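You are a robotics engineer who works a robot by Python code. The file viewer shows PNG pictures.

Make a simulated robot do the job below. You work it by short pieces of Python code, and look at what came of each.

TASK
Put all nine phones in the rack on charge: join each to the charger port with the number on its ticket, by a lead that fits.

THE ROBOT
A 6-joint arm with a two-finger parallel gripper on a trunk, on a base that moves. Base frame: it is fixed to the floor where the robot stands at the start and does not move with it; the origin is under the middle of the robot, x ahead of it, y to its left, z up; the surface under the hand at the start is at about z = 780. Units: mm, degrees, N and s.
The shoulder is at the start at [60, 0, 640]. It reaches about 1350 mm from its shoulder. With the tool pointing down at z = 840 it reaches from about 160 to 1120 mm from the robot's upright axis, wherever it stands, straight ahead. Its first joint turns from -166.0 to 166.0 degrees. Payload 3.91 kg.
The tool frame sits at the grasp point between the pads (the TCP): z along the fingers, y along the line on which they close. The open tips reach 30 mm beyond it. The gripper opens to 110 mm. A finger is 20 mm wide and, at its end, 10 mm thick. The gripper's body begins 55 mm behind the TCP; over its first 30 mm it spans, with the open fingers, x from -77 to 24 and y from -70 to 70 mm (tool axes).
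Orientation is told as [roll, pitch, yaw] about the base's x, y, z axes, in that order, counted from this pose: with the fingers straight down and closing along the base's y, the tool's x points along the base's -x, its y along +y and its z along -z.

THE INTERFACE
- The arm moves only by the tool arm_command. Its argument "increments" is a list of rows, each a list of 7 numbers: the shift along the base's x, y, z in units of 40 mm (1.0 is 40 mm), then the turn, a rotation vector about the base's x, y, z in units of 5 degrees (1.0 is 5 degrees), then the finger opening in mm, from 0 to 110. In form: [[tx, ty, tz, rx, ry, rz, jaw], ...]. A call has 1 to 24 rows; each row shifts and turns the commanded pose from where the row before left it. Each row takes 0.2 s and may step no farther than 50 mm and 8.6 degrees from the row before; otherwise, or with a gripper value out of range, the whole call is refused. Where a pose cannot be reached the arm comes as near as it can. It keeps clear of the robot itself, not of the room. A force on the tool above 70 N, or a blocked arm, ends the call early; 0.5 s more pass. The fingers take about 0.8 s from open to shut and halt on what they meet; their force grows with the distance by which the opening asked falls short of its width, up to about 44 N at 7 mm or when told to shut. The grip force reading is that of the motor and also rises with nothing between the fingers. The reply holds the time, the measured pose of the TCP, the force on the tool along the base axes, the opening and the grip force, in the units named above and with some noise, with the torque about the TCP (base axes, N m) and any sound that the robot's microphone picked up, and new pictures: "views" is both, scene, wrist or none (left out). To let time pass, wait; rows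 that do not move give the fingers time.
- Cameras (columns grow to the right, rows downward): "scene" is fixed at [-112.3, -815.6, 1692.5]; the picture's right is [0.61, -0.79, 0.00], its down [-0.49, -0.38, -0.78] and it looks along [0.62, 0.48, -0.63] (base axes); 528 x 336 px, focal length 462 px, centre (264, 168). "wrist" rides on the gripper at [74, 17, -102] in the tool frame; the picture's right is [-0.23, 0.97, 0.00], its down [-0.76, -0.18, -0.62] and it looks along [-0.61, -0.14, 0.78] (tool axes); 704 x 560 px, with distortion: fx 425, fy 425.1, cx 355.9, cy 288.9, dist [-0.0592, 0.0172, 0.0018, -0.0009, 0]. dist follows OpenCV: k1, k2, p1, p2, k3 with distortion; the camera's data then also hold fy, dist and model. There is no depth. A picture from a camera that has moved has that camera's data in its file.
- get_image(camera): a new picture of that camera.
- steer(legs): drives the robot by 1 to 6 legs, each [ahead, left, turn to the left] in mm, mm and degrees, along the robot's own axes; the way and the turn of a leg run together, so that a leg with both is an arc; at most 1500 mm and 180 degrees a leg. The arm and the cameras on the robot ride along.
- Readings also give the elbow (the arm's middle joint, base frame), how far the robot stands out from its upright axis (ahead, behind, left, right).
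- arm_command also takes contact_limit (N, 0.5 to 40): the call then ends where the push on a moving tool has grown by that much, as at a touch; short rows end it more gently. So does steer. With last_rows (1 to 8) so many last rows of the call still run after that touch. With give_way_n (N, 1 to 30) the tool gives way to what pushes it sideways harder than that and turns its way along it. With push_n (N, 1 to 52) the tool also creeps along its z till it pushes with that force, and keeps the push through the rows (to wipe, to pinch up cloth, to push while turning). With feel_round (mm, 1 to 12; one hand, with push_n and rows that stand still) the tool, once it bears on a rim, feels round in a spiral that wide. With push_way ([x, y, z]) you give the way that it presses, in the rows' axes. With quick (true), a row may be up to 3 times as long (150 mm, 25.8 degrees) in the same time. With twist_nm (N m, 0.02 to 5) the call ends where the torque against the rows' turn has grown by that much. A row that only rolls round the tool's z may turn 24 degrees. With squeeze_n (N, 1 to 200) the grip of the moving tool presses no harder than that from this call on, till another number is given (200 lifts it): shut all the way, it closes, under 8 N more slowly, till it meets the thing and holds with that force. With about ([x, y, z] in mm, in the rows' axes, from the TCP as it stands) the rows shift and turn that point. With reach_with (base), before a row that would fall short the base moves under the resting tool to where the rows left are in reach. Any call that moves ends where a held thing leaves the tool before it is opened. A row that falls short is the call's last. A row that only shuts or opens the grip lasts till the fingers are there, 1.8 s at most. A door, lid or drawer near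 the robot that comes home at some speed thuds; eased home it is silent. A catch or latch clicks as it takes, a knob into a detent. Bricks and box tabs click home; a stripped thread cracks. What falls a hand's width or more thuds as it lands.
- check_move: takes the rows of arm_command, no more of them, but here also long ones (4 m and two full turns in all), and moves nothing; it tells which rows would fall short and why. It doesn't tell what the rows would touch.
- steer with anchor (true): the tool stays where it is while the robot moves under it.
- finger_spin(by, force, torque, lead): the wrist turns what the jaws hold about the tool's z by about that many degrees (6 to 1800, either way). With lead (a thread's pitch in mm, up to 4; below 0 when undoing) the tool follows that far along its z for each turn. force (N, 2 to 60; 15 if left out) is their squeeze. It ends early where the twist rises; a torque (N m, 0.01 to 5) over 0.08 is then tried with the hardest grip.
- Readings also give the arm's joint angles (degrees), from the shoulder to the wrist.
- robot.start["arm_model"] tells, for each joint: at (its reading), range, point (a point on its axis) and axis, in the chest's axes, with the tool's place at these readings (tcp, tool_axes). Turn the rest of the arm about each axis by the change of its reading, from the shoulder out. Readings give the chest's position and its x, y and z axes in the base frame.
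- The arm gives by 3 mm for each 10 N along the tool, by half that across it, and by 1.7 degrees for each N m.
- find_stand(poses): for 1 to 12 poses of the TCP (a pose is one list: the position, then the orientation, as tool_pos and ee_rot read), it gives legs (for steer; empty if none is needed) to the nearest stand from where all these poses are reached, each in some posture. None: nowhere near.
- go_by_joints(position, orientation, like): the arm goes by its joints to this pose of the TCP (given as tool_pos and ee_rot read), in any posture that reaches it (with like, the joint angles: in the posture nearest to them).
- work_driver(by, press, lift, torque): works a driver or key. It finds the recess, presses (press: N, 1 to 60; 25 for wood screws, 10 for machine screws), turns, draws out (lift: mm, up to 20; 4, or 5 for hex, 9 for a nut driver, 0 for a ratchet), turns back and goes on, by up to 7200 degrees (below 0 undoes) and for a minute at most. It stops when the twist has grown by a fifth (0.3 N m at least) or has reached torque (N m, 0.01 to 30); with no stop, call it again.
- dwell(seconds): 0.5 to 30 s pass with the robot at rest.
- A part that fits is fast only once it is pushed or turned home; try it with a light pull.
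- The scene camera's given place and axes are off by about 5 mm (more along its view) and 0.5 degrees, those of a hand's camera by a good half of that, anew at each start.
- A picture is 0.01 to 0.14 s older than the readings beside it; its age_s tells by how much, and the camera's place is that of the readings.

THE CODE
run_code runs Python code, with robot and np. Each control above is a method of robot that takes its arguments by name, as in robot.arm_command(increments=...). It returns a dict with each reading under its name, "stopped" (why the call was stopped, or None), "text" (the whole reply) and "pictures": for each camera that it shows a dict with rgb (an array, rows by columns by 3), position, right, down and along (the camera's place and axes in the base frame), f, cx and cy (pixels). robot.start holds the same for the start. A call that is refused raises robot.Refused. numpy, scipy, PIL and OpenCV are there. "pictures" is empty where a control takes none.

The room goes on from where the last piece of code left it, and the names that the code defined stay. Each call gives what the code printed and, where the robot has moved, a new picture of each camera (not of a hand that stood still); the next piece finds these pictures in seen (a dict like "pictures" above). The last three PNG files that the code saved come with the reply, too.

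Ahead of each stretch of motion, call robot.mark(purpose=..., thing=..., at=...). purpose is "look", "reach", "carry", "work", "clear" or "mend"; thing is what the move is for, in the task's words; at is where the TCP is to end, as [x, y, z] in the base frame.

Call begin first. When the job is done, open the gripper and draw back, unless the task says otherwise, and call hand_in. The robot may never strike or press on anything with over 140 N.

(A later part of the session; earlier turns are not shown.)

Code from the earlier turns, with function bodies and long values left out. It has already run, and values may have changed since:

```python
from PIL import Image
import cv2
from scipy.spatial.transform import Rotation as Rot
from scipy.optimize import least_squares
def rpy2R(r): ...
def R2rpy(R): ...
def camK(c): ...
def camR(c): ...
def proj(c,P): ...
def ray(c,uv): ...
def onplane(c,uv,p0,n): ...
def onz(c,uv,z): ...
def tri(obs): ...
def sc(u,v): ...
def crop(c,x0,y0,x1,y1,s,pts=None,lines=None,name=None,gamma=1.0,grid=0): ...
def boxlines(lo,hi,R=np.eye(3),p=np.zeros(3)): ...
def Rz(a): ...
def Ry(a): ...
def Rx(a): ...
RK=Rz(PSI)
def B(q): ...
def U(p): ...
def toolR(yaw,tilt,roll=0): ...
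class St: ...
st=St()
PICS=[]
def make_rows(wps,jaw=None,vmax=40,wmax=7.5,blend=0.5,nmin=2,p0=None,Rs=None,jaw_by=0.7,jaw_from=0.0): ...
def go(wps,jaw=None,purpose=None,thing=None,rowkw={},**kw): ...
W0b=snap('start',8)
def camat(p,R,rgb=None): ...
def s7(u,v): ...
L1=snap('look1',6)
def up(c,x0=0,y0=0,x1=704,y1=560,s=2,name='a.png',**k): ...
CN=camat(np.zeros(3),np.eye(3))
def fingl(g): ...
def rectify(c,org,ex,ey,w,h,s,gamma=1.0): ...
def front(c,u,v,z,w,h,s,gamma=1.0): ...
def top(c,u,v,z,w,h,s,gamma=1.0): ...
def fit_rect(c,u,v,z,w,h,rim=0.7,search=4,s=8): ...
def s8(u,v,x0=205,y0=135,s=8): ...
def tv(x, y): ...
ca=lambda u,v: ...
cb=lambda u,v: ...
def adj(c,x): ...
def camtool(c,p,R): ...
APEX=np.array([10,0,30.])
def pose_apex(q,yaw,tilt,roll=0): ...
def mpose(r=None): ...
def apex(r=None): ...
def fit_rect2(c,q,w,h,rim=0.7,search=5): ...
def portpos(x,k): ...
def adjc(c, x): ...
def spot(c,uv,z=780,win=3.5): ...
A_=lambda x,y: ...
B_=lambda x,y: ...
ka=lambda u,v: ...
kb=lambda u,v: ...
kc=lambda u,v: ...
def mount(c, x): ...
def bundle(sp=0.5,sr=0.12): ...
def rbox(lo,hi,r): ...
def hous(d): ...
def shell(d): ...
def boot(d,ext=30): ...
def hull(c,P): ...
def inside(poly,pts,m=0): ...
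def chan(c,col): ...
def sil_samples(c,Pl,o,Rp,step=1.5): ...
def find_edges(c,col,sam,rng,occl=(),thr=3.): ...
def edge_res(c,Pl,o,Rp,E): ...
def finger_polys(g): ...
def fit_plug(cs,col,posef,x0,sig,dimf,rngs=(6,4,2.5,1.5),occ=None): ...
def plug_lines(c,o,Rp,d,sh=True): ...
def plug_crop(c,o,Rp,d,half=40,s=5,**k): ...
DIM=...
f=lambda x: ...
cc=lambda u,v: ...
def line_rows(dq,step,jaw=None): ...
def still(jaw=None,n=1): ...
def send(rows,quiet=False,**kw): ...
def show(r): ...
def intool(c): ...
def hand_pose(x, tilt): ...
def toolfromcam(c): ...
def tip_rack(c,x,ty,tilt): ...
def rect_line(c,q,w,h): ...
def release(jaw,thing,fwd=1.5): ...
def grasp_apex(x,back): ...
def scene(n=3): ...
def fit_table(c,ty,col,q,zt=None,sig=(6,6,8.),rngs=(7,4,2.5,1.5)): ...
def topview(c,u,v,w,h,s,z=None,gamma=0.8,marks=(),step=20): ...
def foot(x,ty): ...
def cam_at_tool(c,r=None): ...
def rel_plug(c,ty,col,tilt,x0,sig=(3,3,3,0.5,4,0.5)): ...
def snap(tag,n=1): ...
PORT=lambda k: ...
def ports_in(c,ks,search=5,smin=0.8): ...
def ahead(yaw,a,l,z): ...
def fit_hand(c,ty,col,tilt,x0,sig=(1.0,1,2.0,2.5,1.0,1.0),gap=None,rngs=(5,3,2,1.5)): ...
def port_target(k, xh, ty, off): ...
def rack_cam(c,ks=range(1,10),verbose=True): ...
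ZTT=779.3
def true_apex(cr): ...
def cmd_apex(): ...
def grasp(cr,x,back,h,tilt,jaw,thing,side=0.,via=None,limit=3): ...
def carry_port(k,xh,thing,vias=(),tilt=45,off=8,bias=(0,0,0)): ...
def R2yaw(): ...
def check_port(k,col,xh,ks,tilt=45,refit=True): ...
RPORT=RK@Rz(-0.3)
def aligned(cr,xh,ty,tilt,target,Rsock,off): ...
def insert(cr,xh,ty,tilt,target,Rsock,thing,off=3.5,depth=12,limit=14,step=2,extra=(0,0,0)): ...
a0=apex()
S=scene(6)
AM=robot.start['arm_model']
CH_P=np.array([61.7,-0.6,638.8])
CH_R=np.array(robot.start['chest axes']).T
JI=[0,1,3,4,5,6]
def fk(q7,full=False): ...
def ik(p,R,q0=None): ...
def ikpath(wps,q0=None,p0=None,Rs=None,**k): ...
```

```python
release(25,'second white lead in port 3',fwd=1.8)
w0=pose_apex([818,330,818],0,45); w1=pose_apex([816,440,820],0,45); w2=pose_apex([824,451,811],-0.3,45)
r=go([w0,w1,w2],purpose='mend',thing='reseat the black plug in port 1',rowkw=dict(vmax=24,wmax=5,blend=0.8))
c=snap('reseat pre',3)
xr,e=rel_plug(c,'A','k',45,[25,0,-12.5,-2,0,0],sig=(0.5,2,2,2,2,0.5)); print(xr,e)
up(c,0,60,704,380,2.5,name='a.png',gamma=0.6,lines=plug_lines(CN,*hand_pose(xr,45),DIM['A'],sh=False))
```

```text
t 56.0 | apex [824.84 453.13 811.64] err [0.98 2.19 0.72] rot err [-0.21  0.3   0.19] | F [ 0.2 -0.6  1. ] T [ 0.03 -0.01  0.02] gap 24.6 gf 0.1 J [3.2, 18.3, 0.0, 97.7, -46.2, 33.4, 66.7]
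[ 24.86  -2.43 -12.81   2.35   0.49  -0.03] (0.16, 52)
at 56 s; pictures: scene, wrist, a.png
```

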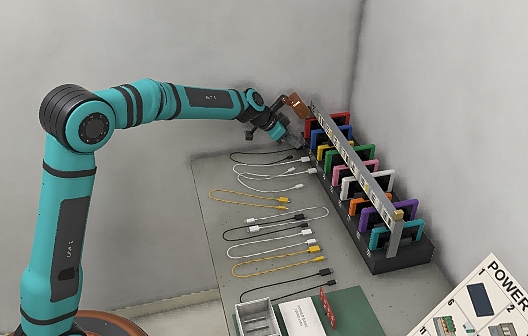

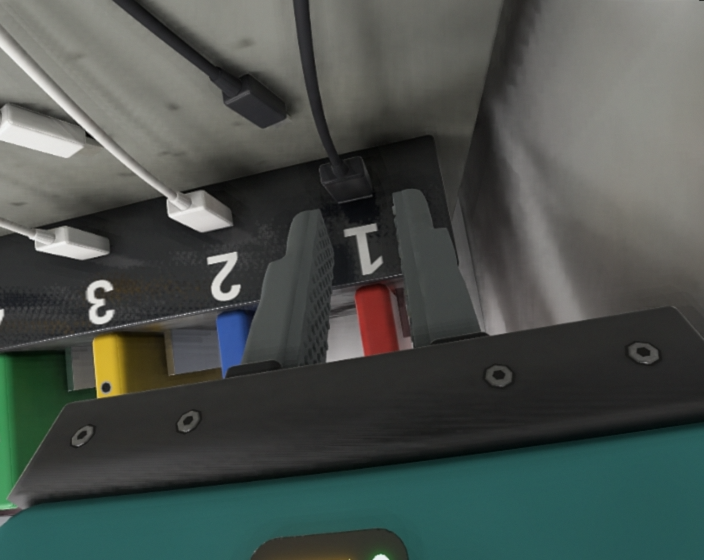

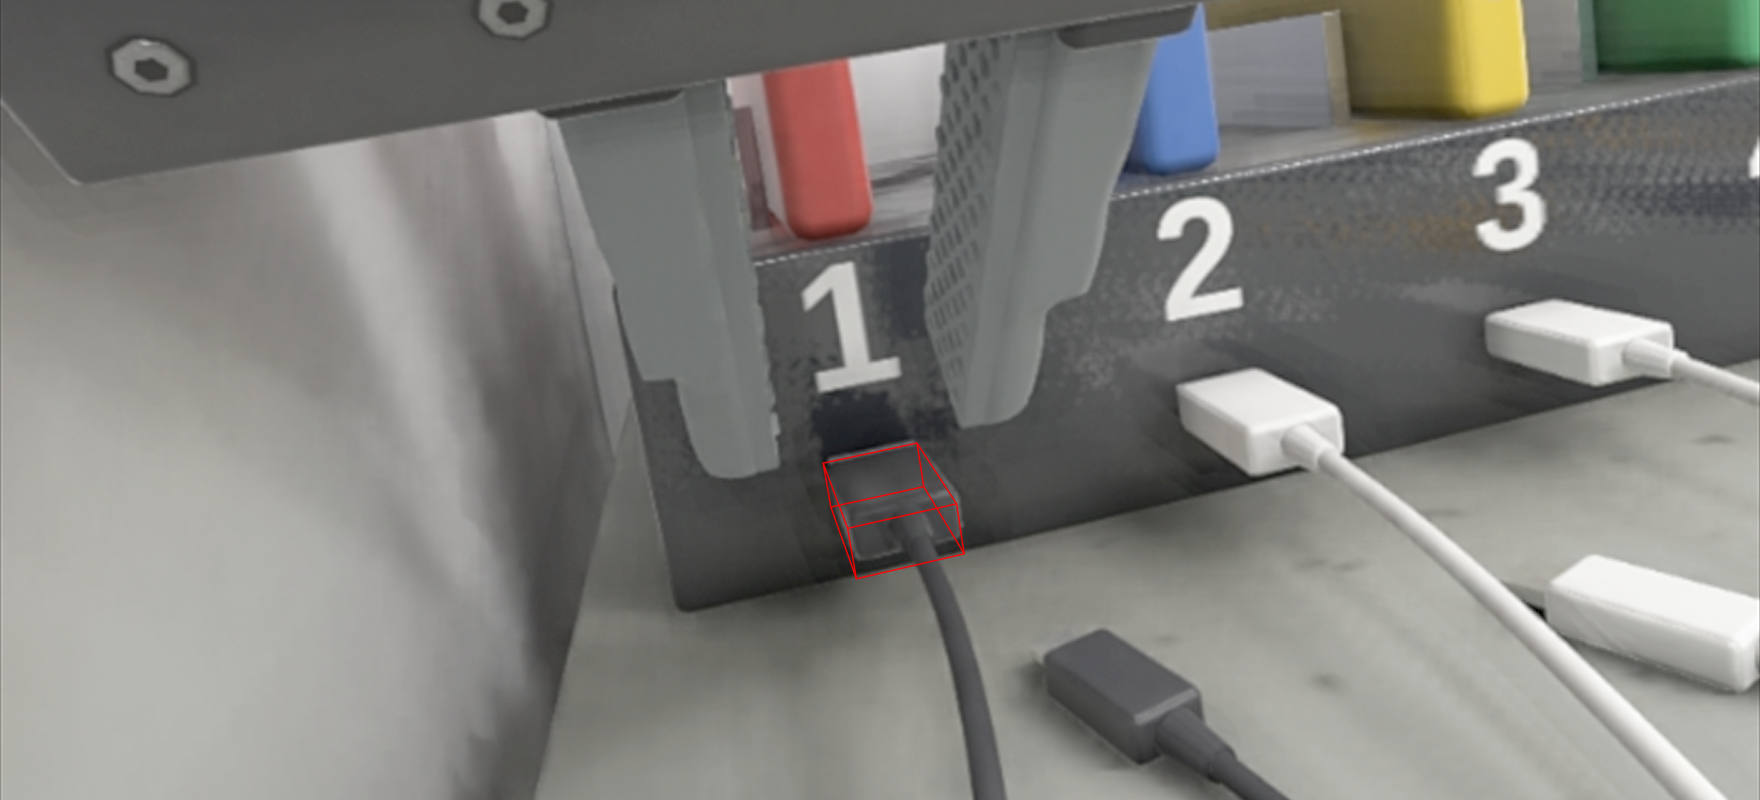

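```python
ca_=cam_at_tool(c,c['r'])
for k in (2,3):
    x,e,_=fit_plug([ca_],'w',lambda x:(B(x[:3]),RK@Rz(x[3])@Ry(-x[4])),list(PORT(k))+[0,0],np.array([4,1,0.7,1,1]),lambda x:DIM['A']); print(k,x-np.r_[PORT(k),0,0],e)
r=go([pose_apex([829,449.5,801],-0.3,45),pose_apex([832,449.3,796.8],-0.3,45)],purpose='mend',thing='reseat the black plug in port 1',rowkw=dict(vmax=5),contact_limit=4)
r=send(still(0,2))
a0=apex(); r=send(line_rows([10,0,-0.5],1.5),contact_limit=16); print('moved',apex()-a0)
c=snap('reseat push',3)
crop(c,310,170,400,250,6,gamma=0.55,grid=10,name='a.png')
```

```text
2 [-4.21  0.6   0.77 -1.67  0.43] (0.14, 87)
3 [-1.52  0.8   0.35 -0.63 -0.45] (0.14, 94)
t 57.4 | apex [832.87 450.31 796.24] err [ 1.02  1.07 -0.48] rot err [-0.21  0.3   0.19] | F [ 0.46 -0.28 -0.6 ] T [ 0.01 -0.    0.03] gap 24.6 gf 0.0 J [3.7, 19.3, 0.0, 97.9, -47.3, 32.2, 67.7]
t 58.1 | apex [832.8  450.64 795.97] err [ 0.9   1.23 -0.78] rot err [0.21 0.2  0.01] | F [ 0.32 -0.76  0.8 ] T [-0.07 -0.04 -0.04] gap 14.4 gf 43.8 J [3.8, 19.3, 0.0, 98.1, -47.4, 31.8, 68.1]
    mean force: [-0.1, -0.1, 0.48]
t 60.2 | apex [835.87 449.65 796.22] err [-0.01  0.37 -0.28] rot err [ 0.   0.4 -0.1] | F [-3.91  1.68  1.4 ] T [0.04 0.08 0.04] gap 14.4 gf 43.8 J [3.8, 19.6, 0.0, 97.5, -46.9, 32.3, 67.6]
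    heard: snap | stopped in row 7: the force on the tool changed by as much as was asked; the commanded pose now lies on the row's line, as far along as the tool got
moved [ 3.07 -0.99  0.25]
at 60 s; pictures: scene, wrist, a.png
```

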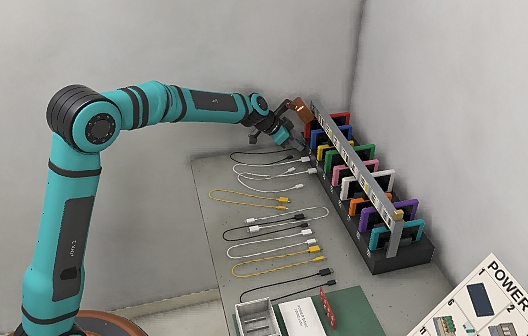

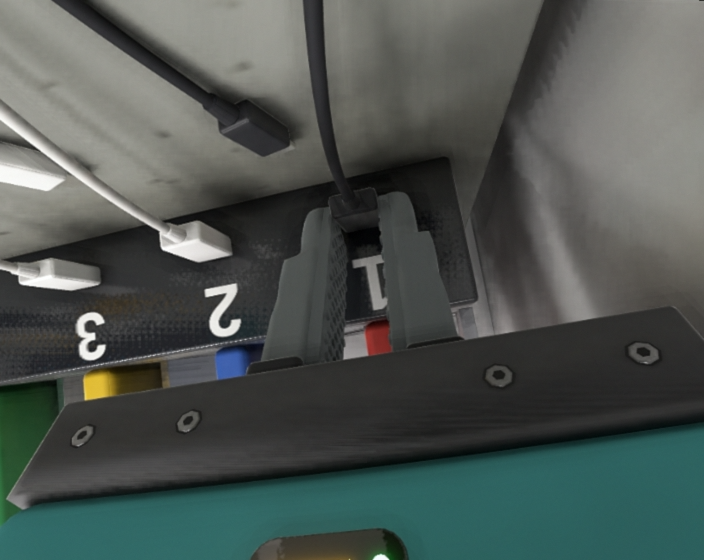

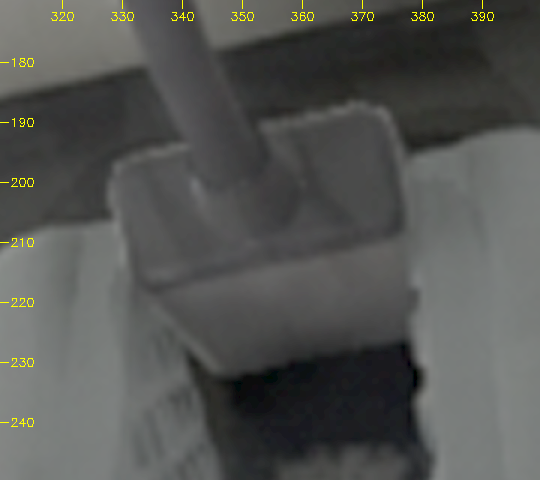

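```python
def pic(tag): return [p for p in PICS if p['tag']==tag][-1]
DZ=823.0
DIG={}
def digit_img(c,k,w=26,h=30,s=6): return front(c,854.5,PORT(k)[1],DZ,w,h,s).astype(np.float32).min(2)
src={1:'w4A preins',2:'k2A preins',3:'w4A preins',4:'preins 3',5:'preins 3'}
for k,t in src.items():
    DIG[k]=digit_img(rack_cam(pic(t),{'w4A preins':[3,4],'k2A preins':[2,3,4],'preins 3':[4,5]}[t],False),k,20,26)
L1r=rack_cam(L1,range(1,10))
for k in (6,7,8,9): DIG[k]=digit_img(L1r,k,20,26)
Image.fromarray(np.hstack([DIG[k] for k in range(1,10)]).astype(np.uint8)).save('b.png')
def digits_in(c,smin=0.9):
    out={}
    for k in range(1,10):
        q=np.array([854.5,PORT(k)[1],DZ]); d=B(q)-c['position']
        if d@c['along']<0.7*np.linalg.norm(d): continue
        px=proj(c,B(q))[0]
        if not(15<px[0]<690 and 10<px[1]<400): continue
        o=digit_img(c,k,30,36); m=cv2.matchTemplate(o,DIG[k],cv2.TM_CCOEFF_NORMED); _,s_,_,l=cv2.minMaxLoc(m)
        if s_>smin and 0<l[0]<m.shape[1]-1 and 0<l[1]<m.shape[0]-1:
            sub=lambda a,b,c_:0.5*(a-c_)/(a-2*b+c_)
            x=l[0]+sub(*m[l[1],l[0]-1:l[0]+2]); y=l[1]+sub(*m[l[1]-1:l[1]+2,l[0]])
            out[k]=(q,proj(c,B(q-[0,x/6-5,y/6-5]))[0])
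    return out
USED={1,2,3}
def rack_cam(c,ks=None,verbose=True,extra=()):
    c0=cam_at_tool(c,c['r']); a=ports_in(c0,[k for k in range(1,10) if k not in USED] if ks is None else ks,smin=0.86); dg=digits_in(c0)
    ob=[(PORT(k),a[k][1]) for k in a]+list(dg.values())+list(extra)
    def f(x):
        cc_=adjc(c0,x); return np.r_[np.concatenate([(proj(cc_,B(q))[0]-px)/0.35 for q,px in ob]+[[]]),x[:3]/0.9,x[3:]/0.2]
    s=least_squares(f,np.zeros(6),loss='soft_l1',f_scale=2)
    if verbose: print('ports',list(a),'digits',list(dg),'corr',U(s.x[:3]),U(s.x[3:]),'maxres',np.round(np.abs(np.r_[0,s.fun[:-6]]).max()*0.35,2))
    return adjc(c0,s.x)
for k,tags in ((2,['preins 3','w3A push3','reseat pre','reseat push']),(2,['reseat pre','reseat push']),(3,['reseat pre','reseat push'])):
    cs=[rack_cam(pic(t),verbose=(k==2 and len(tags)>2)) for t in tags]
    x,e,_=fit_plug(cs,'w',lambda x:(B(x[:3]),RPORT@Rz(x[3])@Ry(-x[4])),list(PORT(k))+[0,0],np.array([4,0.1,0.1,0.3,0.3]),lambda x:DIM['A']); print(k,x-np.r_[PORT(k),0,0],e)
cs=[rack_cam(pic(t),verbose=False) for t in ('reseat pre','reseat push')]
ims=[]
for cc_ in cs:
  for k in (2,3):
    m=proj(cc_,B(PORT(k)-[10,0,0]))[0]; ims.append(crop(cc_,m[0]-50,m[1]-30,m[0]+50,m[1]+30,8,lines=plug_lines(cc_,B(PORT(k)-[1.5,0,0]),RPORT,DIM['A'],sh=False),gamma=0.6))
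Image.fromarray(np.vstack([np.hstack(ims[:2]),np.hstack(ims[2:])])).save('a.png')
```

```text
ports [1, 2, 3, 4, 5, 6, 7, 8] corr [0.4  0.18 0.07] [ 0.1  -0.09  0.12] res [ 0.05 -0.07 -0.09  0.09  0.01 -0.01  0.08  0.   -0.03  0.05 -0.1  -0.02  0.02 -0.02  0.08 -0.01]
ports [4, 5] digits [2, 4, 5] corr [-0.22  0.97  0.65] [ 0.03 -0.04  0.07] maxres 0.17
ports [4] digits [2, 4, 5] corr [-0.57  1.26  0.39] [ 0.09 -0.01  0.11] maxres 0.13
ports [] digits [1, 2, 3] corr [-0.29  1.04  0.44] [-0.02 -0.01 -0.03] maxres 0.14
ports [] digits [2, 3] corr [0.   1.58 0.37] [ 0.03 -0.01 -0.05] maxres 0.22
2 [-1.67  0.03  0.19 -1.46  1.14] (0.28, 373)
2 [-2.25  0.64  0.42 -0.51  1.07] (0.24, 180)
3 [-0.34  0.52  0.33  0.04 -0.12] (0.22, 195)
at 60 s; pictures: b.png, a.png
```

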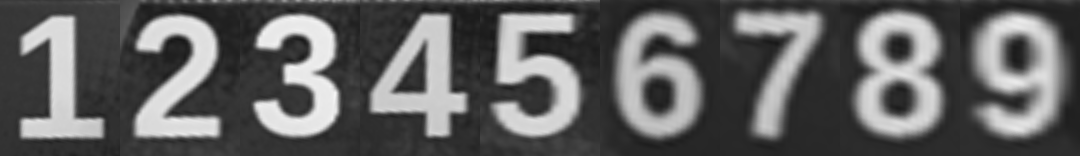

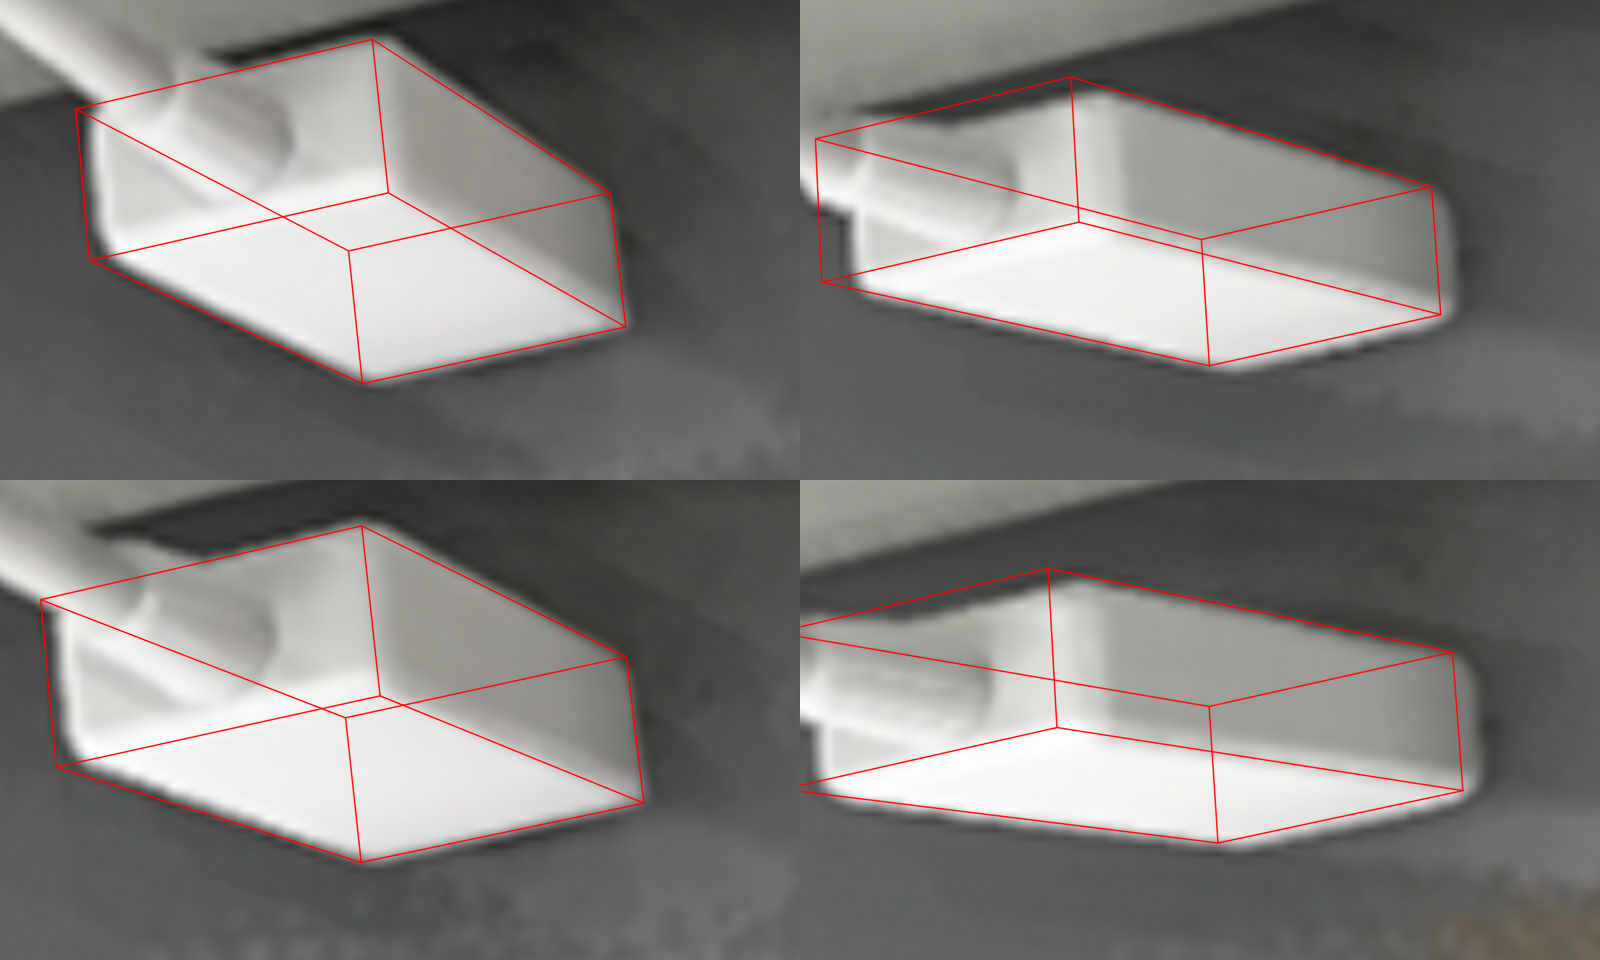

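```python
def pull(d=2.5,dirn=(1,0,0),lat=(0,0,0)):
    a0=apex(); e=U(np.array(st.last['tool_pos'])-st.p); dirn=np.array(dirn,float); e=e-dirn*(e@dirn)
    r=send(line_rows(-d*dirn+0.4*e+np.array(lat),3)+still(n=2)); m=apex()-a0; print('pull moved',m); return abs(m@dirn)<0.8
robot.mark(purpose='work',thing='light pull on the black plug in port 1',at=[float(a) for a in st.p])
assert pull()
release(25,'black lead in port 1',fwd=1.8)
r=go([pose_apex([822,446,814],0,45),pose_apex([822,392,814],0,45),pose_apex([829,387.5,803],-0.3,45)],purpose='mend',thing='press the white plug in port 2 fully home',rowkw=dict(vmax=16,blend=0.7))
r=go([pose_apex([832.5,387.5,796.6],-0.3,45)],rowkw=dict(vmax=4),contact_limit=4)
r=send(still(0,2))
a0=apex(); r=send(line_rows([9,0,0],1.5),contact_limit=14); print('moved',apex()-a0)
c=snap('reseat 2',3)
```

```text
t 60.9 | apex [835.92 449.54 796.07] err [ 2.25  0.04 -0.47] rot err [ 0.07 -0.2   0.07] | F [ 4.26  3.48 -0.1 ] T [ 0.06 -0.12  0.08] gap 14.4 gf 44.2 J [3.8, 19.4, 0.0, 97.9, -48.2, 31.8, 68.8]
    mean force: [4.5, 1.08, -0.29]
pull moved [ 0.06 -0.11 -0.15]
t 63.9 | apex [829.63 387.8  802.34] err [ 0.58  0.25 -0.68] rot err [ 0.07 -0.1   0.07] | F [ 0.26 -0.68  0.  ] T [ 0.   -0.02  0.  ] gap 24.6 gf 0.0 J [7.7, 15.8, 0.0, 102.4, -47.0, 28.6, 65.3]
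t 65.1 | apex [833.47 387.7  796.54] err [ 0.92  0.15 -0.08] rot err [ 0.07 -0.1   0.07] | F [ 0.23 -0.96  1.  ] T [-0.03 -0.01 -0.04] gap 24.6 gf 0.0 J [7.8, 16.4, 0.0, 102.3, -47.6, 28.2, 65.9]
t 65.9 | apex [833.35 387.84 796.34] err [ 0.8   0.31 -0.28] rot err [ 0.07 -0.1  -0.03] | F [ 0.03 -1.36  1.1 ] T [-0.02 -0.   -0.01] gap 14.4 gf 43.6 J [7.8, 16.4, 0.0, 102.3, -47.7, 28.3, 66.0]
    mean force: [-0.33, -0.34, 0.5]
t 67.6 | apex [833.65 387.99 796.69] err [-0.    0.52  0.22] rot err [ 0.   0.5 -0.1] | F [-1.95  1.91  1.4 ] T [0.03 0.01 0.01] gap 14.4 gf 44.0 J [7.9, 16.6, 0.0, 101.8, -45.9, 28.8, 64.2]
    stopped in row 6: the force on the tool changed by as much as was asked; the commanded pose now lies on the row's line, as far along as the tool got
moved [0.3  0.15 0.35]
at 68 s; pictures: scene, wrist
```

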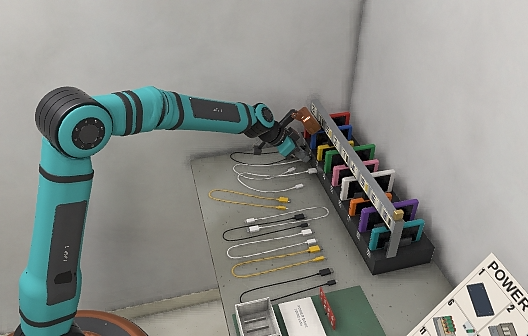

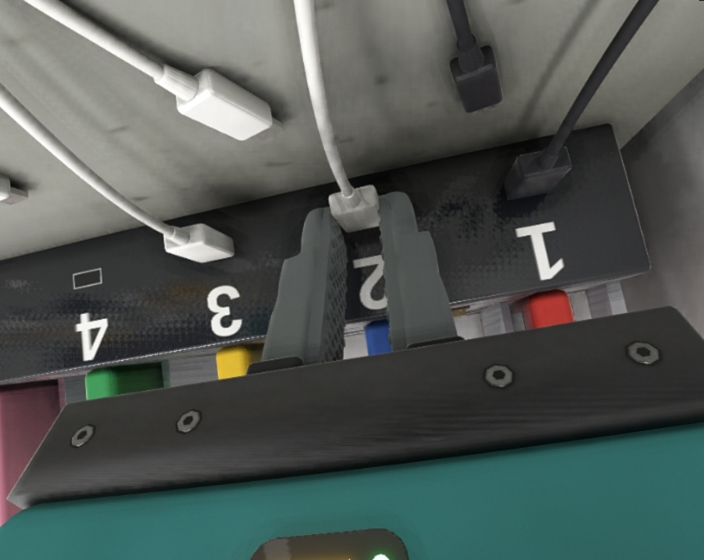

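```python
def fit_sock(c,q,w,h,rim=0.7,search=4,s=10,round_=False):
    u,v,z=q; W,H=w+2*search+2.4,h+2*search+2.4
    o=front(c,u,v,z,W,H,s).astype(np.float32).max(2)
    tw,th=int((w+2.4)*s),int((h+2.4)*s)
    a=(np.arange(tw)+.5)/s-tw/s/2; b=(np.arange(th)+.5)/s-th/s/2; A,Bb=np.meshgrid(a,b)
    d=np.hypot(A,Bb)-w/2 if round_ else np.maximum(abs(A)-w/2,abs(Bb)-h/2)
    T=cv2.GaussianBlur((d>0).astype(np.float32),(0,0),0.3*s)
    m=cv2.matchTemplate(o,T,cv2.TM_CCOEFF_NORMED); _,sc_,_,loc=cv2.minMaxLoc(m)
    x=(loc[0]+tw/2)/s-o.shape[1]/s/2; y=(loc[1]+th/2)/s-o.shape[0]/s/2
    q=np.array([u,v-x,z-y]); return q,sc_,proj(c,B(q))[0]
PTY={1:'C',2:'M',3:'R',4:'C',5:'M',6:'C',7:'R',8:'C',9:'M'}
SOCKDIM={'C':(3.4,9.2),'M':(2.8,7.8),'R':(4.2,4.2)}
Z0={'C':873,'M':869.5,'R':861}
W0b['r']={k:v for k,v in robot.start.items() if k!='pictures'}
USED={1,2,3}
cams={t:rack_cam(pic(t),verbose=False) for t in ('start','look1','k2A pre','k2A pre2','k2A low','w4A pre','w3A pre','reseat pre','preins 3')}
SOCK={}
for k in range(1,10):
    ob=[]
    for t,cc_ in cams.items():
        q=np.array([858,PORT(k)[1],Z0[PTY[k]]]); d=B(q)-cc_['position']
        if d@cc_['along']<0.65*np.linalg.norm(d): continue
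        px=proj(cc_,B(q))[0]
        if not(5<px[0]<699 and 5<px[1]<480): continue
        q,s_,px=fit_sock(cc_,q,*SOCKDIM[PTY[k]],round_=PTY[k]=='R')
        if s_>0.85: ob.append((cc_,px)); print('  ',k,t,q,round(s_,2))
    if len(ob)>1: P,e=tri(ob); print(k,U(P),np.abs(e).max())
cr=rack_cam(c); x,e,L=fit_table(cr,'M','k',[811,434,13],zt=ZTT); print(x,e)
x3,e,_=fit_plug([rack_cam(pic(t),verbose=False) for t in ('reseat pre','reseat push','reseat 2')],'k',lambda x:(B([x[0],x[1],x[3]]),RK@Rz(x[2])),list(x)+[782.6],np.array([5,5,5,2.]),lambda x:DIM['M']); print(x3,e)
crop(c,430,20,530,130,7,lines=L,gamma=0.6,name='a.png')
```

```text
1 k2A pre [858.   450.6  873.65] 0.99
   1 k2A pre2 [858.   450.9  873.75] 0.99
1 [854.8  450.91 873.75] 0.0
   2 look1 [858.   391.65 868.6 ] 0.98
   3 look1 [858.  329.  860.5] 0.97
   3 k2A pre [858.  325.1 861.8] 0.97
   3 k2A pre2 [858.  325.6 861.9] 0.97
   3 reseat pre [858.  324.2 862.1] 0.96
3 [854.15 327.41 862.09] 0.1
   4 look1 [858.   266.3  872.75] 0.98
   4 k2A pre [858.   262.4  873.95] 0.98
   4 k2A pre2 [858.   262.7  874.15] 0.99
4 [854.2  265.48 874.13] 0.1
   5 look1 [858.   203.45 868.8 ] 0.97
   5 k2A pre [858.   199.45 870.1 ] 0.97
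   5 w4A pre [858.   200.55 870.4 ] 0.97
5 [854.34 203.41 870.22] 0.1
   7 look1 [858.   77.8 860.8] 0.97
   7 w3A pre [858.   75.2 862.5] 0.97
7 [854.32  79.22 862.36] 0.0
   8 look1 [858.    15.   872.95] 0.97
   9 look1 [858.   -47.95 869.  ] 0.98
ports [4] digits [1, 3, 4] corr [0.33 1.62 0.26] [ 0.01 -0.05  0.06] maxres 0.21
[812.65 432.9   14.36] (0.13, 89)
[812.68 433.03  14.82 781.8 ] (0.25, 271)
at 68 s; pictures: a.png
```

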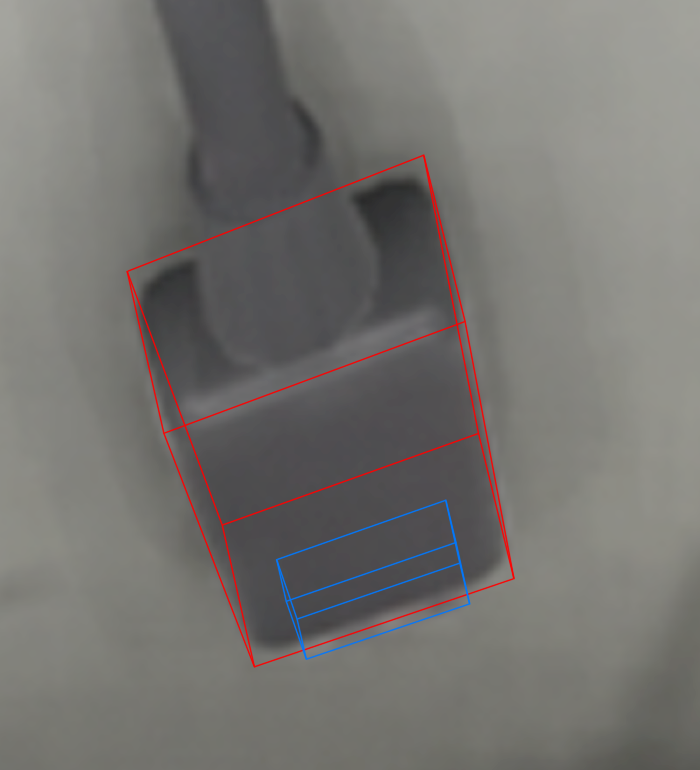

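```python
SOCK=lambda k:np.array([854.3,PORT(k)[1],{'C':874.1,'M':870.2,'R':862.2}[PTY[k]]])
release(23,'first white lead in port 2',fwd=-0.5)
g=grasp_apex((812.7,433,14.6),13)
w0=pose_apex([815,390,818],2,46); w1=pose_apex(g+ahead(14.6,-6,-0.5,25),14.6,52)
rows,_=make_rows([w0,w1],vmax=16,wmax=4,blend=0.8)
for r_ in rows[len(rows)//2:]: r_[6]=16.5
robot.mark(purpose='reach',thing='small plug of the left black lead',at=[float(a) for a in w1[0]])
r=send(rows)
c=snap('k2s pre',3); cr=rack_cam(c)
x,e,L=fit_table(cr,'M','k',[812.7,433,14.6],zt=778.9); print(x,e,true_apex(cr))
up(c,150,60,560,380,3.5,name='a.png',gamma=0.6,lines=L)
```

```text
t 70.6 | apex [795.04 427.87 804.99] err [0.69 0.15 0.45] rot err [ 0.07  0.22 -0.14] | F [-0.38  0.34  0.7 ] T [ 0.02 -0.04  0.03] gap 16.5 gf 0.1 J [6.1, 12.8, 0.0, 108.7, -60.0, 15.0, 69.6]
ports [] digits [3] corr [ 0.09  0.26 -0.27] [0.02 0.02 0.02] maxres 0.02
[815.65 433.14  14.22] (0.29, 52) [795.12 428.15 804.72]
at 71 s; pictures: scene, wrist, a.png
```

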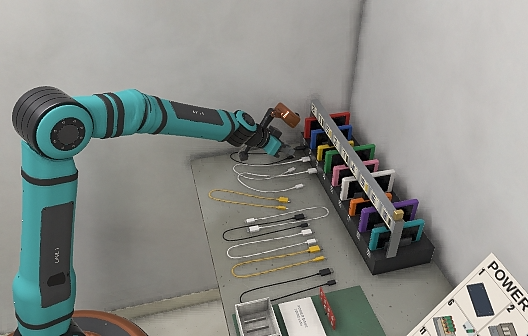

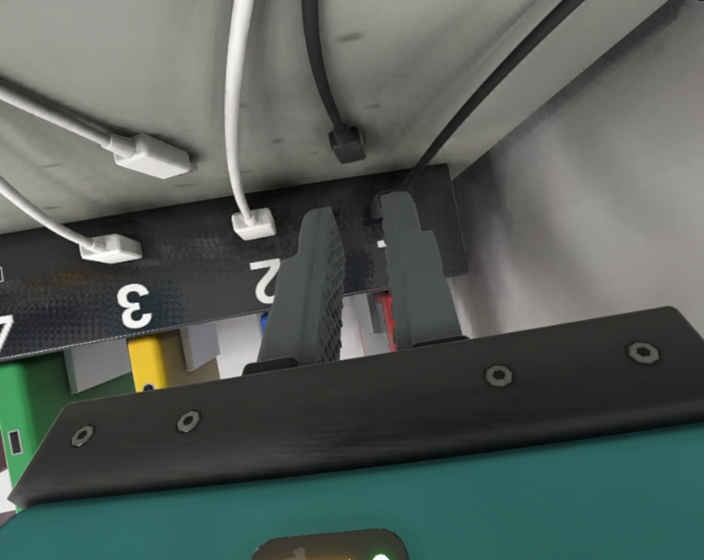

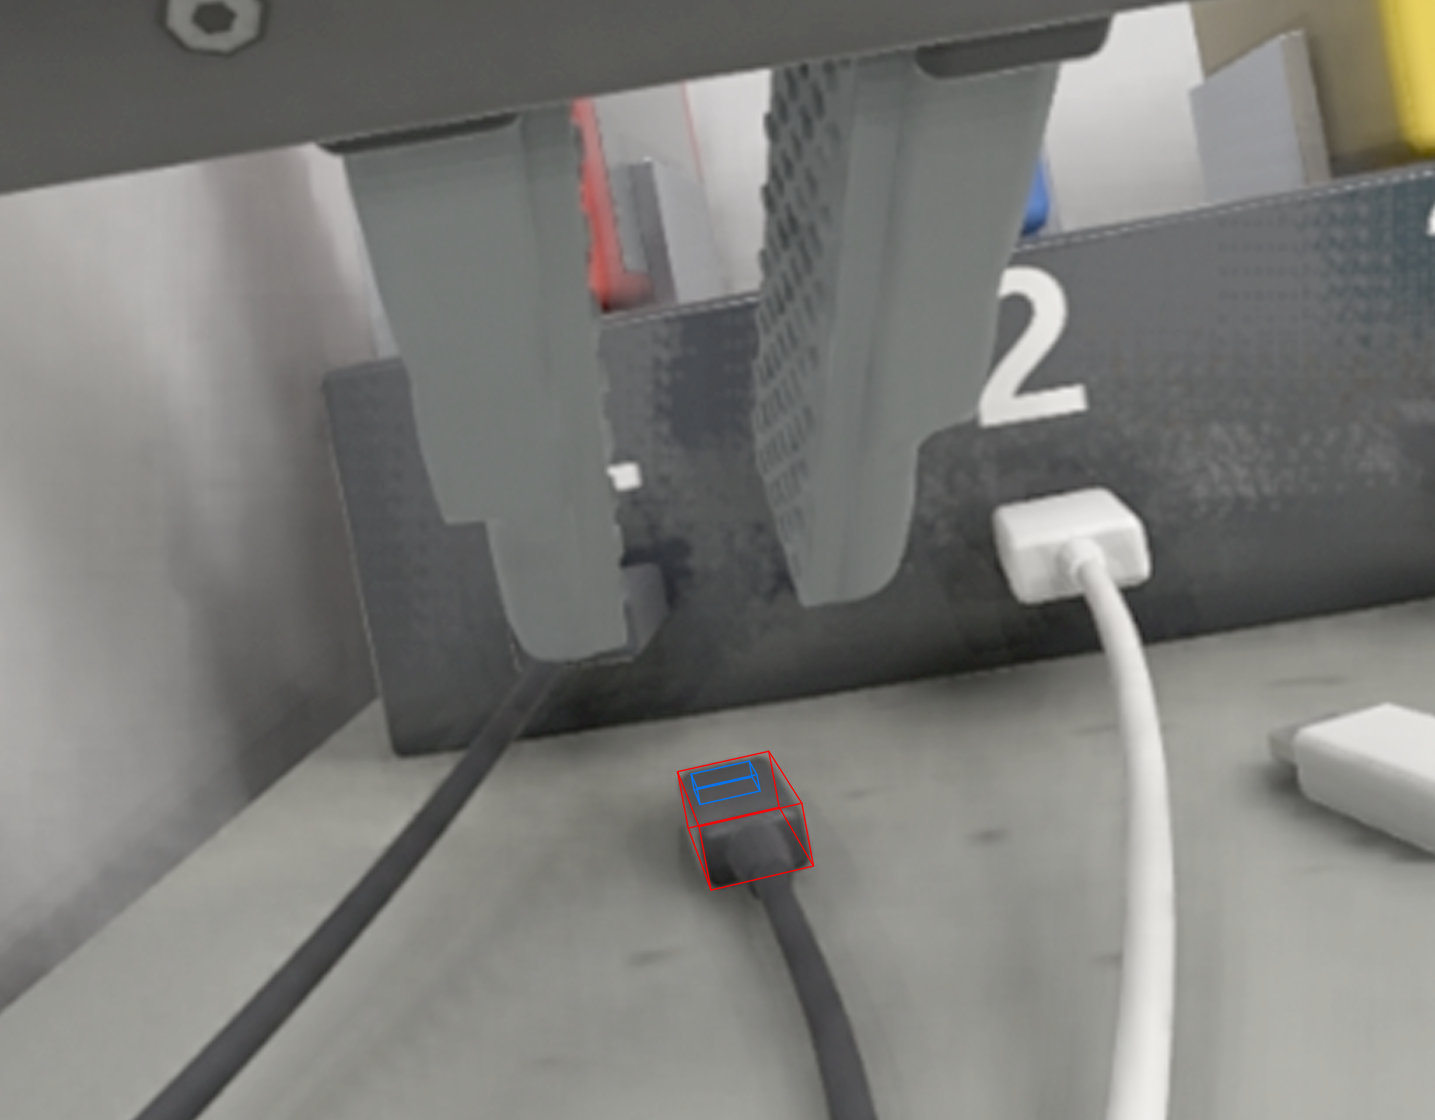

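```python
ZTT=779.7
r=grasp(cr,np.array([812.7,432.7,14.4]),13.2,1.2,52,16.5,'small plug of the left black lead')
r=send(still(0,2))
c=snap('k2s grip',4)
xh,e,E=fit_hand(c,'M','k',52,[13.2,-0.1,2,0,0,0],sig=(0.5,1,2,2.5,1,1)); print(xh,e)
o1=crop(c,310,165,400,245,9,lines=plug_lines(CN,*hand_pose(xh,52),DIM['M']),pts=[e[4] for e in E],gamma=0.55); o2=crop(c,310,165,400,245,9,gamma=0.55,grid=10)
Image.fromarray(np.hstack([o1,o2])).save('a.png')
```

```text
t 72.6 | apex [801.13 429.1  781.29] err [2.   0.06 0.57] rot err [0.07 0.22 0.06] | F [-0.04  0.22  0.  ] T [ 0.02 -0.02 -0.01] gap 16.5 gf 0.1 J [6.3, 14.3, 0.0, 109.4, -67.5, 13.9, 77.3]
t 73.4 | apex [801.01 429.53 781.76] err [1.92 0.5  1.07] rot err [0.05 0.32 0.06] | F [ 0.48 -0.64  0.5 ] T [ 0.01 -0.02 -0.03] gap 9.8 gf 43.8 J [6.2, 14.3, 0.0, 109.3, -66.9, 13.9, 76.7]
    mean force: [0.09, 0.11, -0.19]
[13.19 -0.51  2.14  0.09  0.04 -0.  ] (0.09, 6)
at 73 s; pictures: scene, wrist, a.png
```

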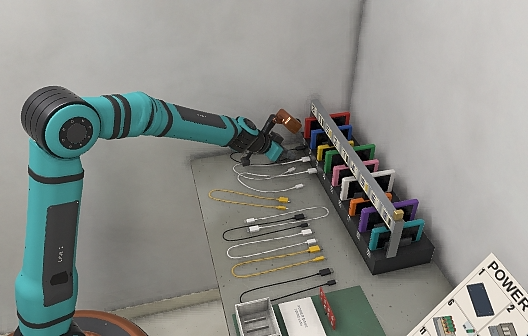

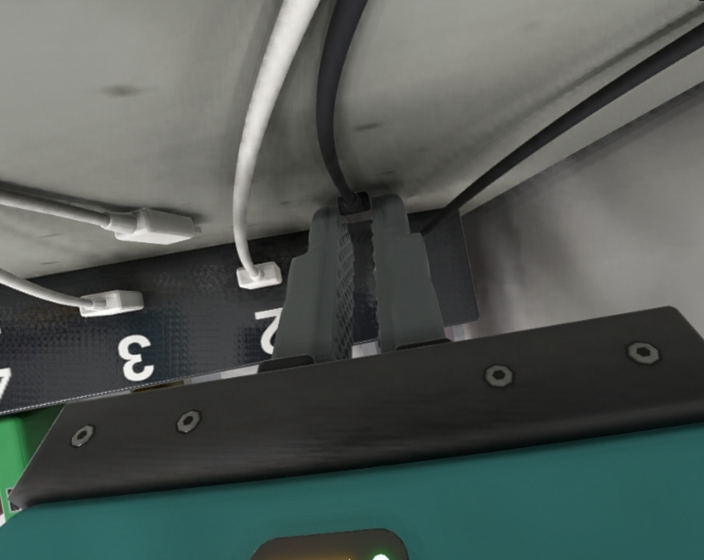

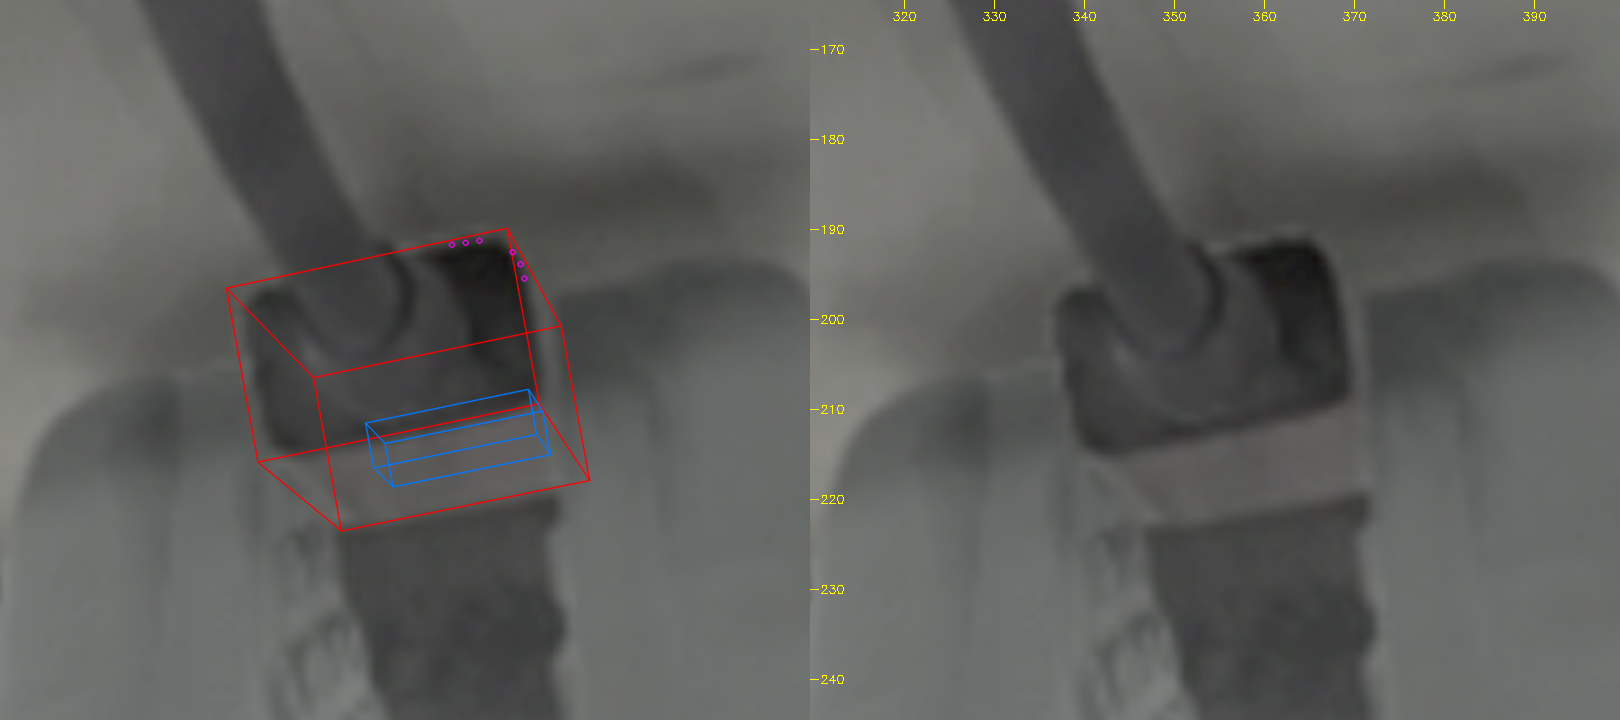

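```python
def sock_R(roll): return RPORT@Rx(roll)
def sock_pose(k,xh,ty,tilt,off,roll=90,shift=(0,0,0)):
    o,Rp=hand_pose(xh,tilt); t=o+Rp@np.array([DIM[ty]['sl'],0,0]); Rs=sock_R(roll); Rd=Rs@Rp.T
    return (B(SOCK(k)+np.array(shift))-Rs[:,0]*off-Rd@t,Rd)
xh=np.array([12,-0.1,2.4,1.0,0,0])
q0=np.array(st.last['joint angles'])
T=sock_pose(2,xh,'M',52,30)
for seed in ([0,0,0,0,-150,35,70],[0,0,0,0,30,-35,-100],[0,0,0,0,30,-35,70],[0,0,0,0,-150,35,-100]):
    qs=q0.copy(); qs[4:]=seed[4:]; print(ik(*T,qs)[JI])
qa=cmd_apex()
wps=[pose_apex(qa+[0,-2,25],12,52,5),pose_apex([805,400,860],3,52,70),T]
Q=ikpath(wps,vmax=20,wmax=6,blend=1.0); print(Q[:,JI])
rows,_=make_rows(wps,vmax=20,wmax=6,blend=1.0); print(robot.check_move(increments=rows)['text'])
for k in (1,4,5,6,8,9):
    qs=q0.copy(); qs[4:]=[30,-35,-100]; a=ik(*sock_pose(k,xh,'M',52,10),qs); qs[4:]=[-150,35,70]; print(k,a[JI],ik(*sock_pose(k,xh,'M',52,10),qs)[JI])
```

```text
[ 18.15  13.25 119.25 -27.85 -46.03 110.15]
[ 18.15  13.25 119.25 -27.85 -46.03 110.15]
[ 18.15  13.25 119.25 -27.85 -46.03 110.15]
[  18.17   13.26  119.24 -207.87   46.03  -69.83]
[[  6.3   14.34 109.01 -65.96  13.83  77.18]
 [  6.88  13.58 108.77 -61.02  12.49  75.52]
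 [  7.85  12.85 108.98 -55.93   9.62  74.77]
 [  9.03  12.36 109.7  -50.98   5.51  74.36]
 [ 10.2   11.95 110.46 -29.63   1.43  57.56]
 [ 11.34  11.62 111.24 -65.27  -2.99  97.78]
 [ 12.43  11.38 112.02 -56.14  -7.15  93.28]
 [ 13.47  11.21 112.8  -52.16 -11.33  93.97]
 [ 14.43  11.12 113.58 -49.14 -15.49  95.67]
 [ 15.32  11.1  114.35 -46.43 -19.61  97.77]
 [ 16.12  11.15 115.11 -43.85 -23.68 100.07]
 [ 16.83  11.27 115.86 -41.26 -27.71 102.46]
 [ 17.39  11.53 116.66 -38.28 -31.91 104.47]
 [ 17.79  11.96 117.52 -34.96 -36.34 106.15]
 [ 18.03  12.52 118.37 -31.58 -40.9  107.84]
 [ 18.13  13.02 118.99 -28.97 -44.48 109.41]
 [ 18.15  13.25 119.25 -27.85 -46.03 110.15]]
would fall short: row 6, 7, 8, 9 (row 6: the arm can't take that pose from this posture; short by 5.0 mm and 5.0 degrees; another posture of the arm reaches the last pose; with reach_with the robot looks for a place from which the rows are in reach)
1 [ 13.61  16.35 114.26 -22.52 -42.88 106.91] [ 13.61  16.35 114.26 -22.52 -42.88 106.91]
4 [ 29.93  12.29 120.09 -42.18 -50.93 119.74] [  29.94   12.29  120.08 -222.21   50.92  299.76]
5 [ 35.8   12.16 120.78 131.81  54.38 -56.93] [  35.8    12.16  120.78 -228.19   54.38  303.07]
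6 [  41.69   12.04  120.44  305.75  -57.47 -233.23] [  41.7    12.04  120.42 -234.28   57.46  306.79]
8 [  53.08   13.83  117.92  295.35  -64.38 -227.6 ] [ 53.09  13.84 117.9  115.33  64.37 -47.59]
9 [  58.38   15.66  115.78  291.01  -67.91 -225.59] [ 58.39  15.67 115.75 111.    67.9  -45.58]
at 73 s; pictures: scene, wrist
```

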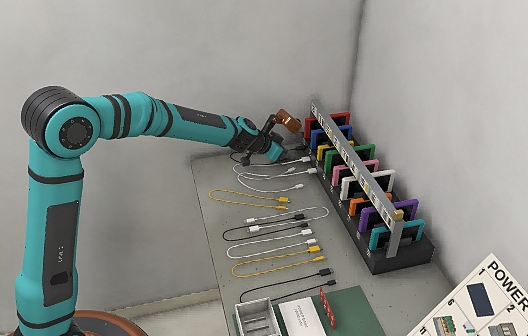

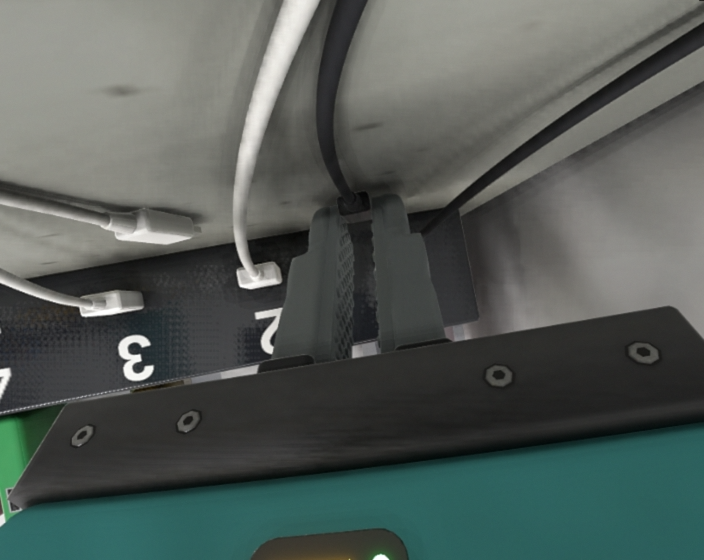

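```python
HAND={'body':rbox((-24,-52,-92),(24,52,-55),0.1),'brown':rbox((-117,-36,-110),(-76,36,-47),3),'cam':rbox((68,2,-128),(100,32,-92),6),'block':rbox((-48,-16,-98),(-24,16,-60),.1),'fing':rbox((-10,-20,-55),(10,20,30),.1),'wrist':rbox((-50,-50,-255),(50,50,-110),45)}
def clear(poses):
    out={}
    for k,v in HAND.items():
        Pp=np.vstack([U(p+v@R.T) for p,R in poses]); out[k]=(round(float(Pp[:,0].max())),round(float(Pp[:,1].max())),round(float(Pp[:,2].min())))
    print('max u, max v, min z:',out)
def rows_from(poses,jaw=None):
    rows=[];pp=st.p;RR=st.R
    for p,R in poses:
        rows.append([*map(float,(p-pp)/40),*map(float,np.degrees(Rot.from_matrix(R@RR.T).as_rotvec())/5),float(st.jaw if jaw is None else jaw)]); pp=p;RR=R
    return rows
def joint_poses(Pa,Pb,qa,qb,n,ease=(False,True)):
    s_=np.arange(1,n+1)/n
    if ease[0] and ease[1]: s_=0.5*s_+0.5*(3*s_**2-2*s_**3)
    elif ease[1]: s_=0.45*s_+0.55*np.sin(s_*np.pi/2)
    elif ease[0]: s_=0.45*s_+0.55*(1-np.cos(s_*np.pi/2))
    return [fk(qa+(qb-qa)*t) for t in s_[:-1]]+[Pb]
lift=pose_apex(qa+[-2,-3,22],13,52,4)
_,ps0=make_rows([lift],vmax=9,nmin=3)
ql=ik(*lift,q0); qT=ik(*T,np.array([18,13,0,119,-28,-46,110.]))
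ps=ps0+joint_poses(lift,T,ql,qT,16)
print(ql,qT); print(np.array([U(p+R@APEX) for p,R in ps])); clear(ps)
rows=rows_from(ps); print(np.abs(np.linalg.norm(np.array(rows)[:,3:6],axis=1)*5).max()); print(robot.check_move(increments=rows)['text'])
```

```text
[  6.76  13.29   0.   108.72 -59.43  13.1   72.75] [ 18.15  13.25   0.   119.25 -27.85 -46.03 110.15]
[[798.88 428.46 784.68]
 [798.23 427.49 791.77]
 [797.59 426.53 798.87]
 [797.24 425.99 802.78]
 [796.14 430.85 798.18]
 [795.34 434.97 795.87]
 [794.92 438.13 795.72]
 [794.93 440.15 797.54]
 [795.34 440.91 801.06]
 [796.13 440.36 805.98]
 [797.21 438.52 811.98]
 [798.48 435.48 818.75]
 [799.86 431.37 825.97]
 [801.25 426.39 833.36]
 [802.57 420.78 840.68]
 [803.76 414.77 847.72]
 [804.78 408.62 854.31]
 [805.62 402.58 860.33]
 [806.28 396.85 865.68]
 [806.77 391.64 870.3 ]]
max u, max v, min z: {'body': (767, 467, 797), 'brown': (829, 465, 834), 'cam': (673, 436, 791), 'block': (773, 434, 850), 'fing': (819, 457, 784), 'wrist': (718, 442, 820)}
7.158305890069733
every row is in reach
at 73 s; pictures: scene, wrist
```

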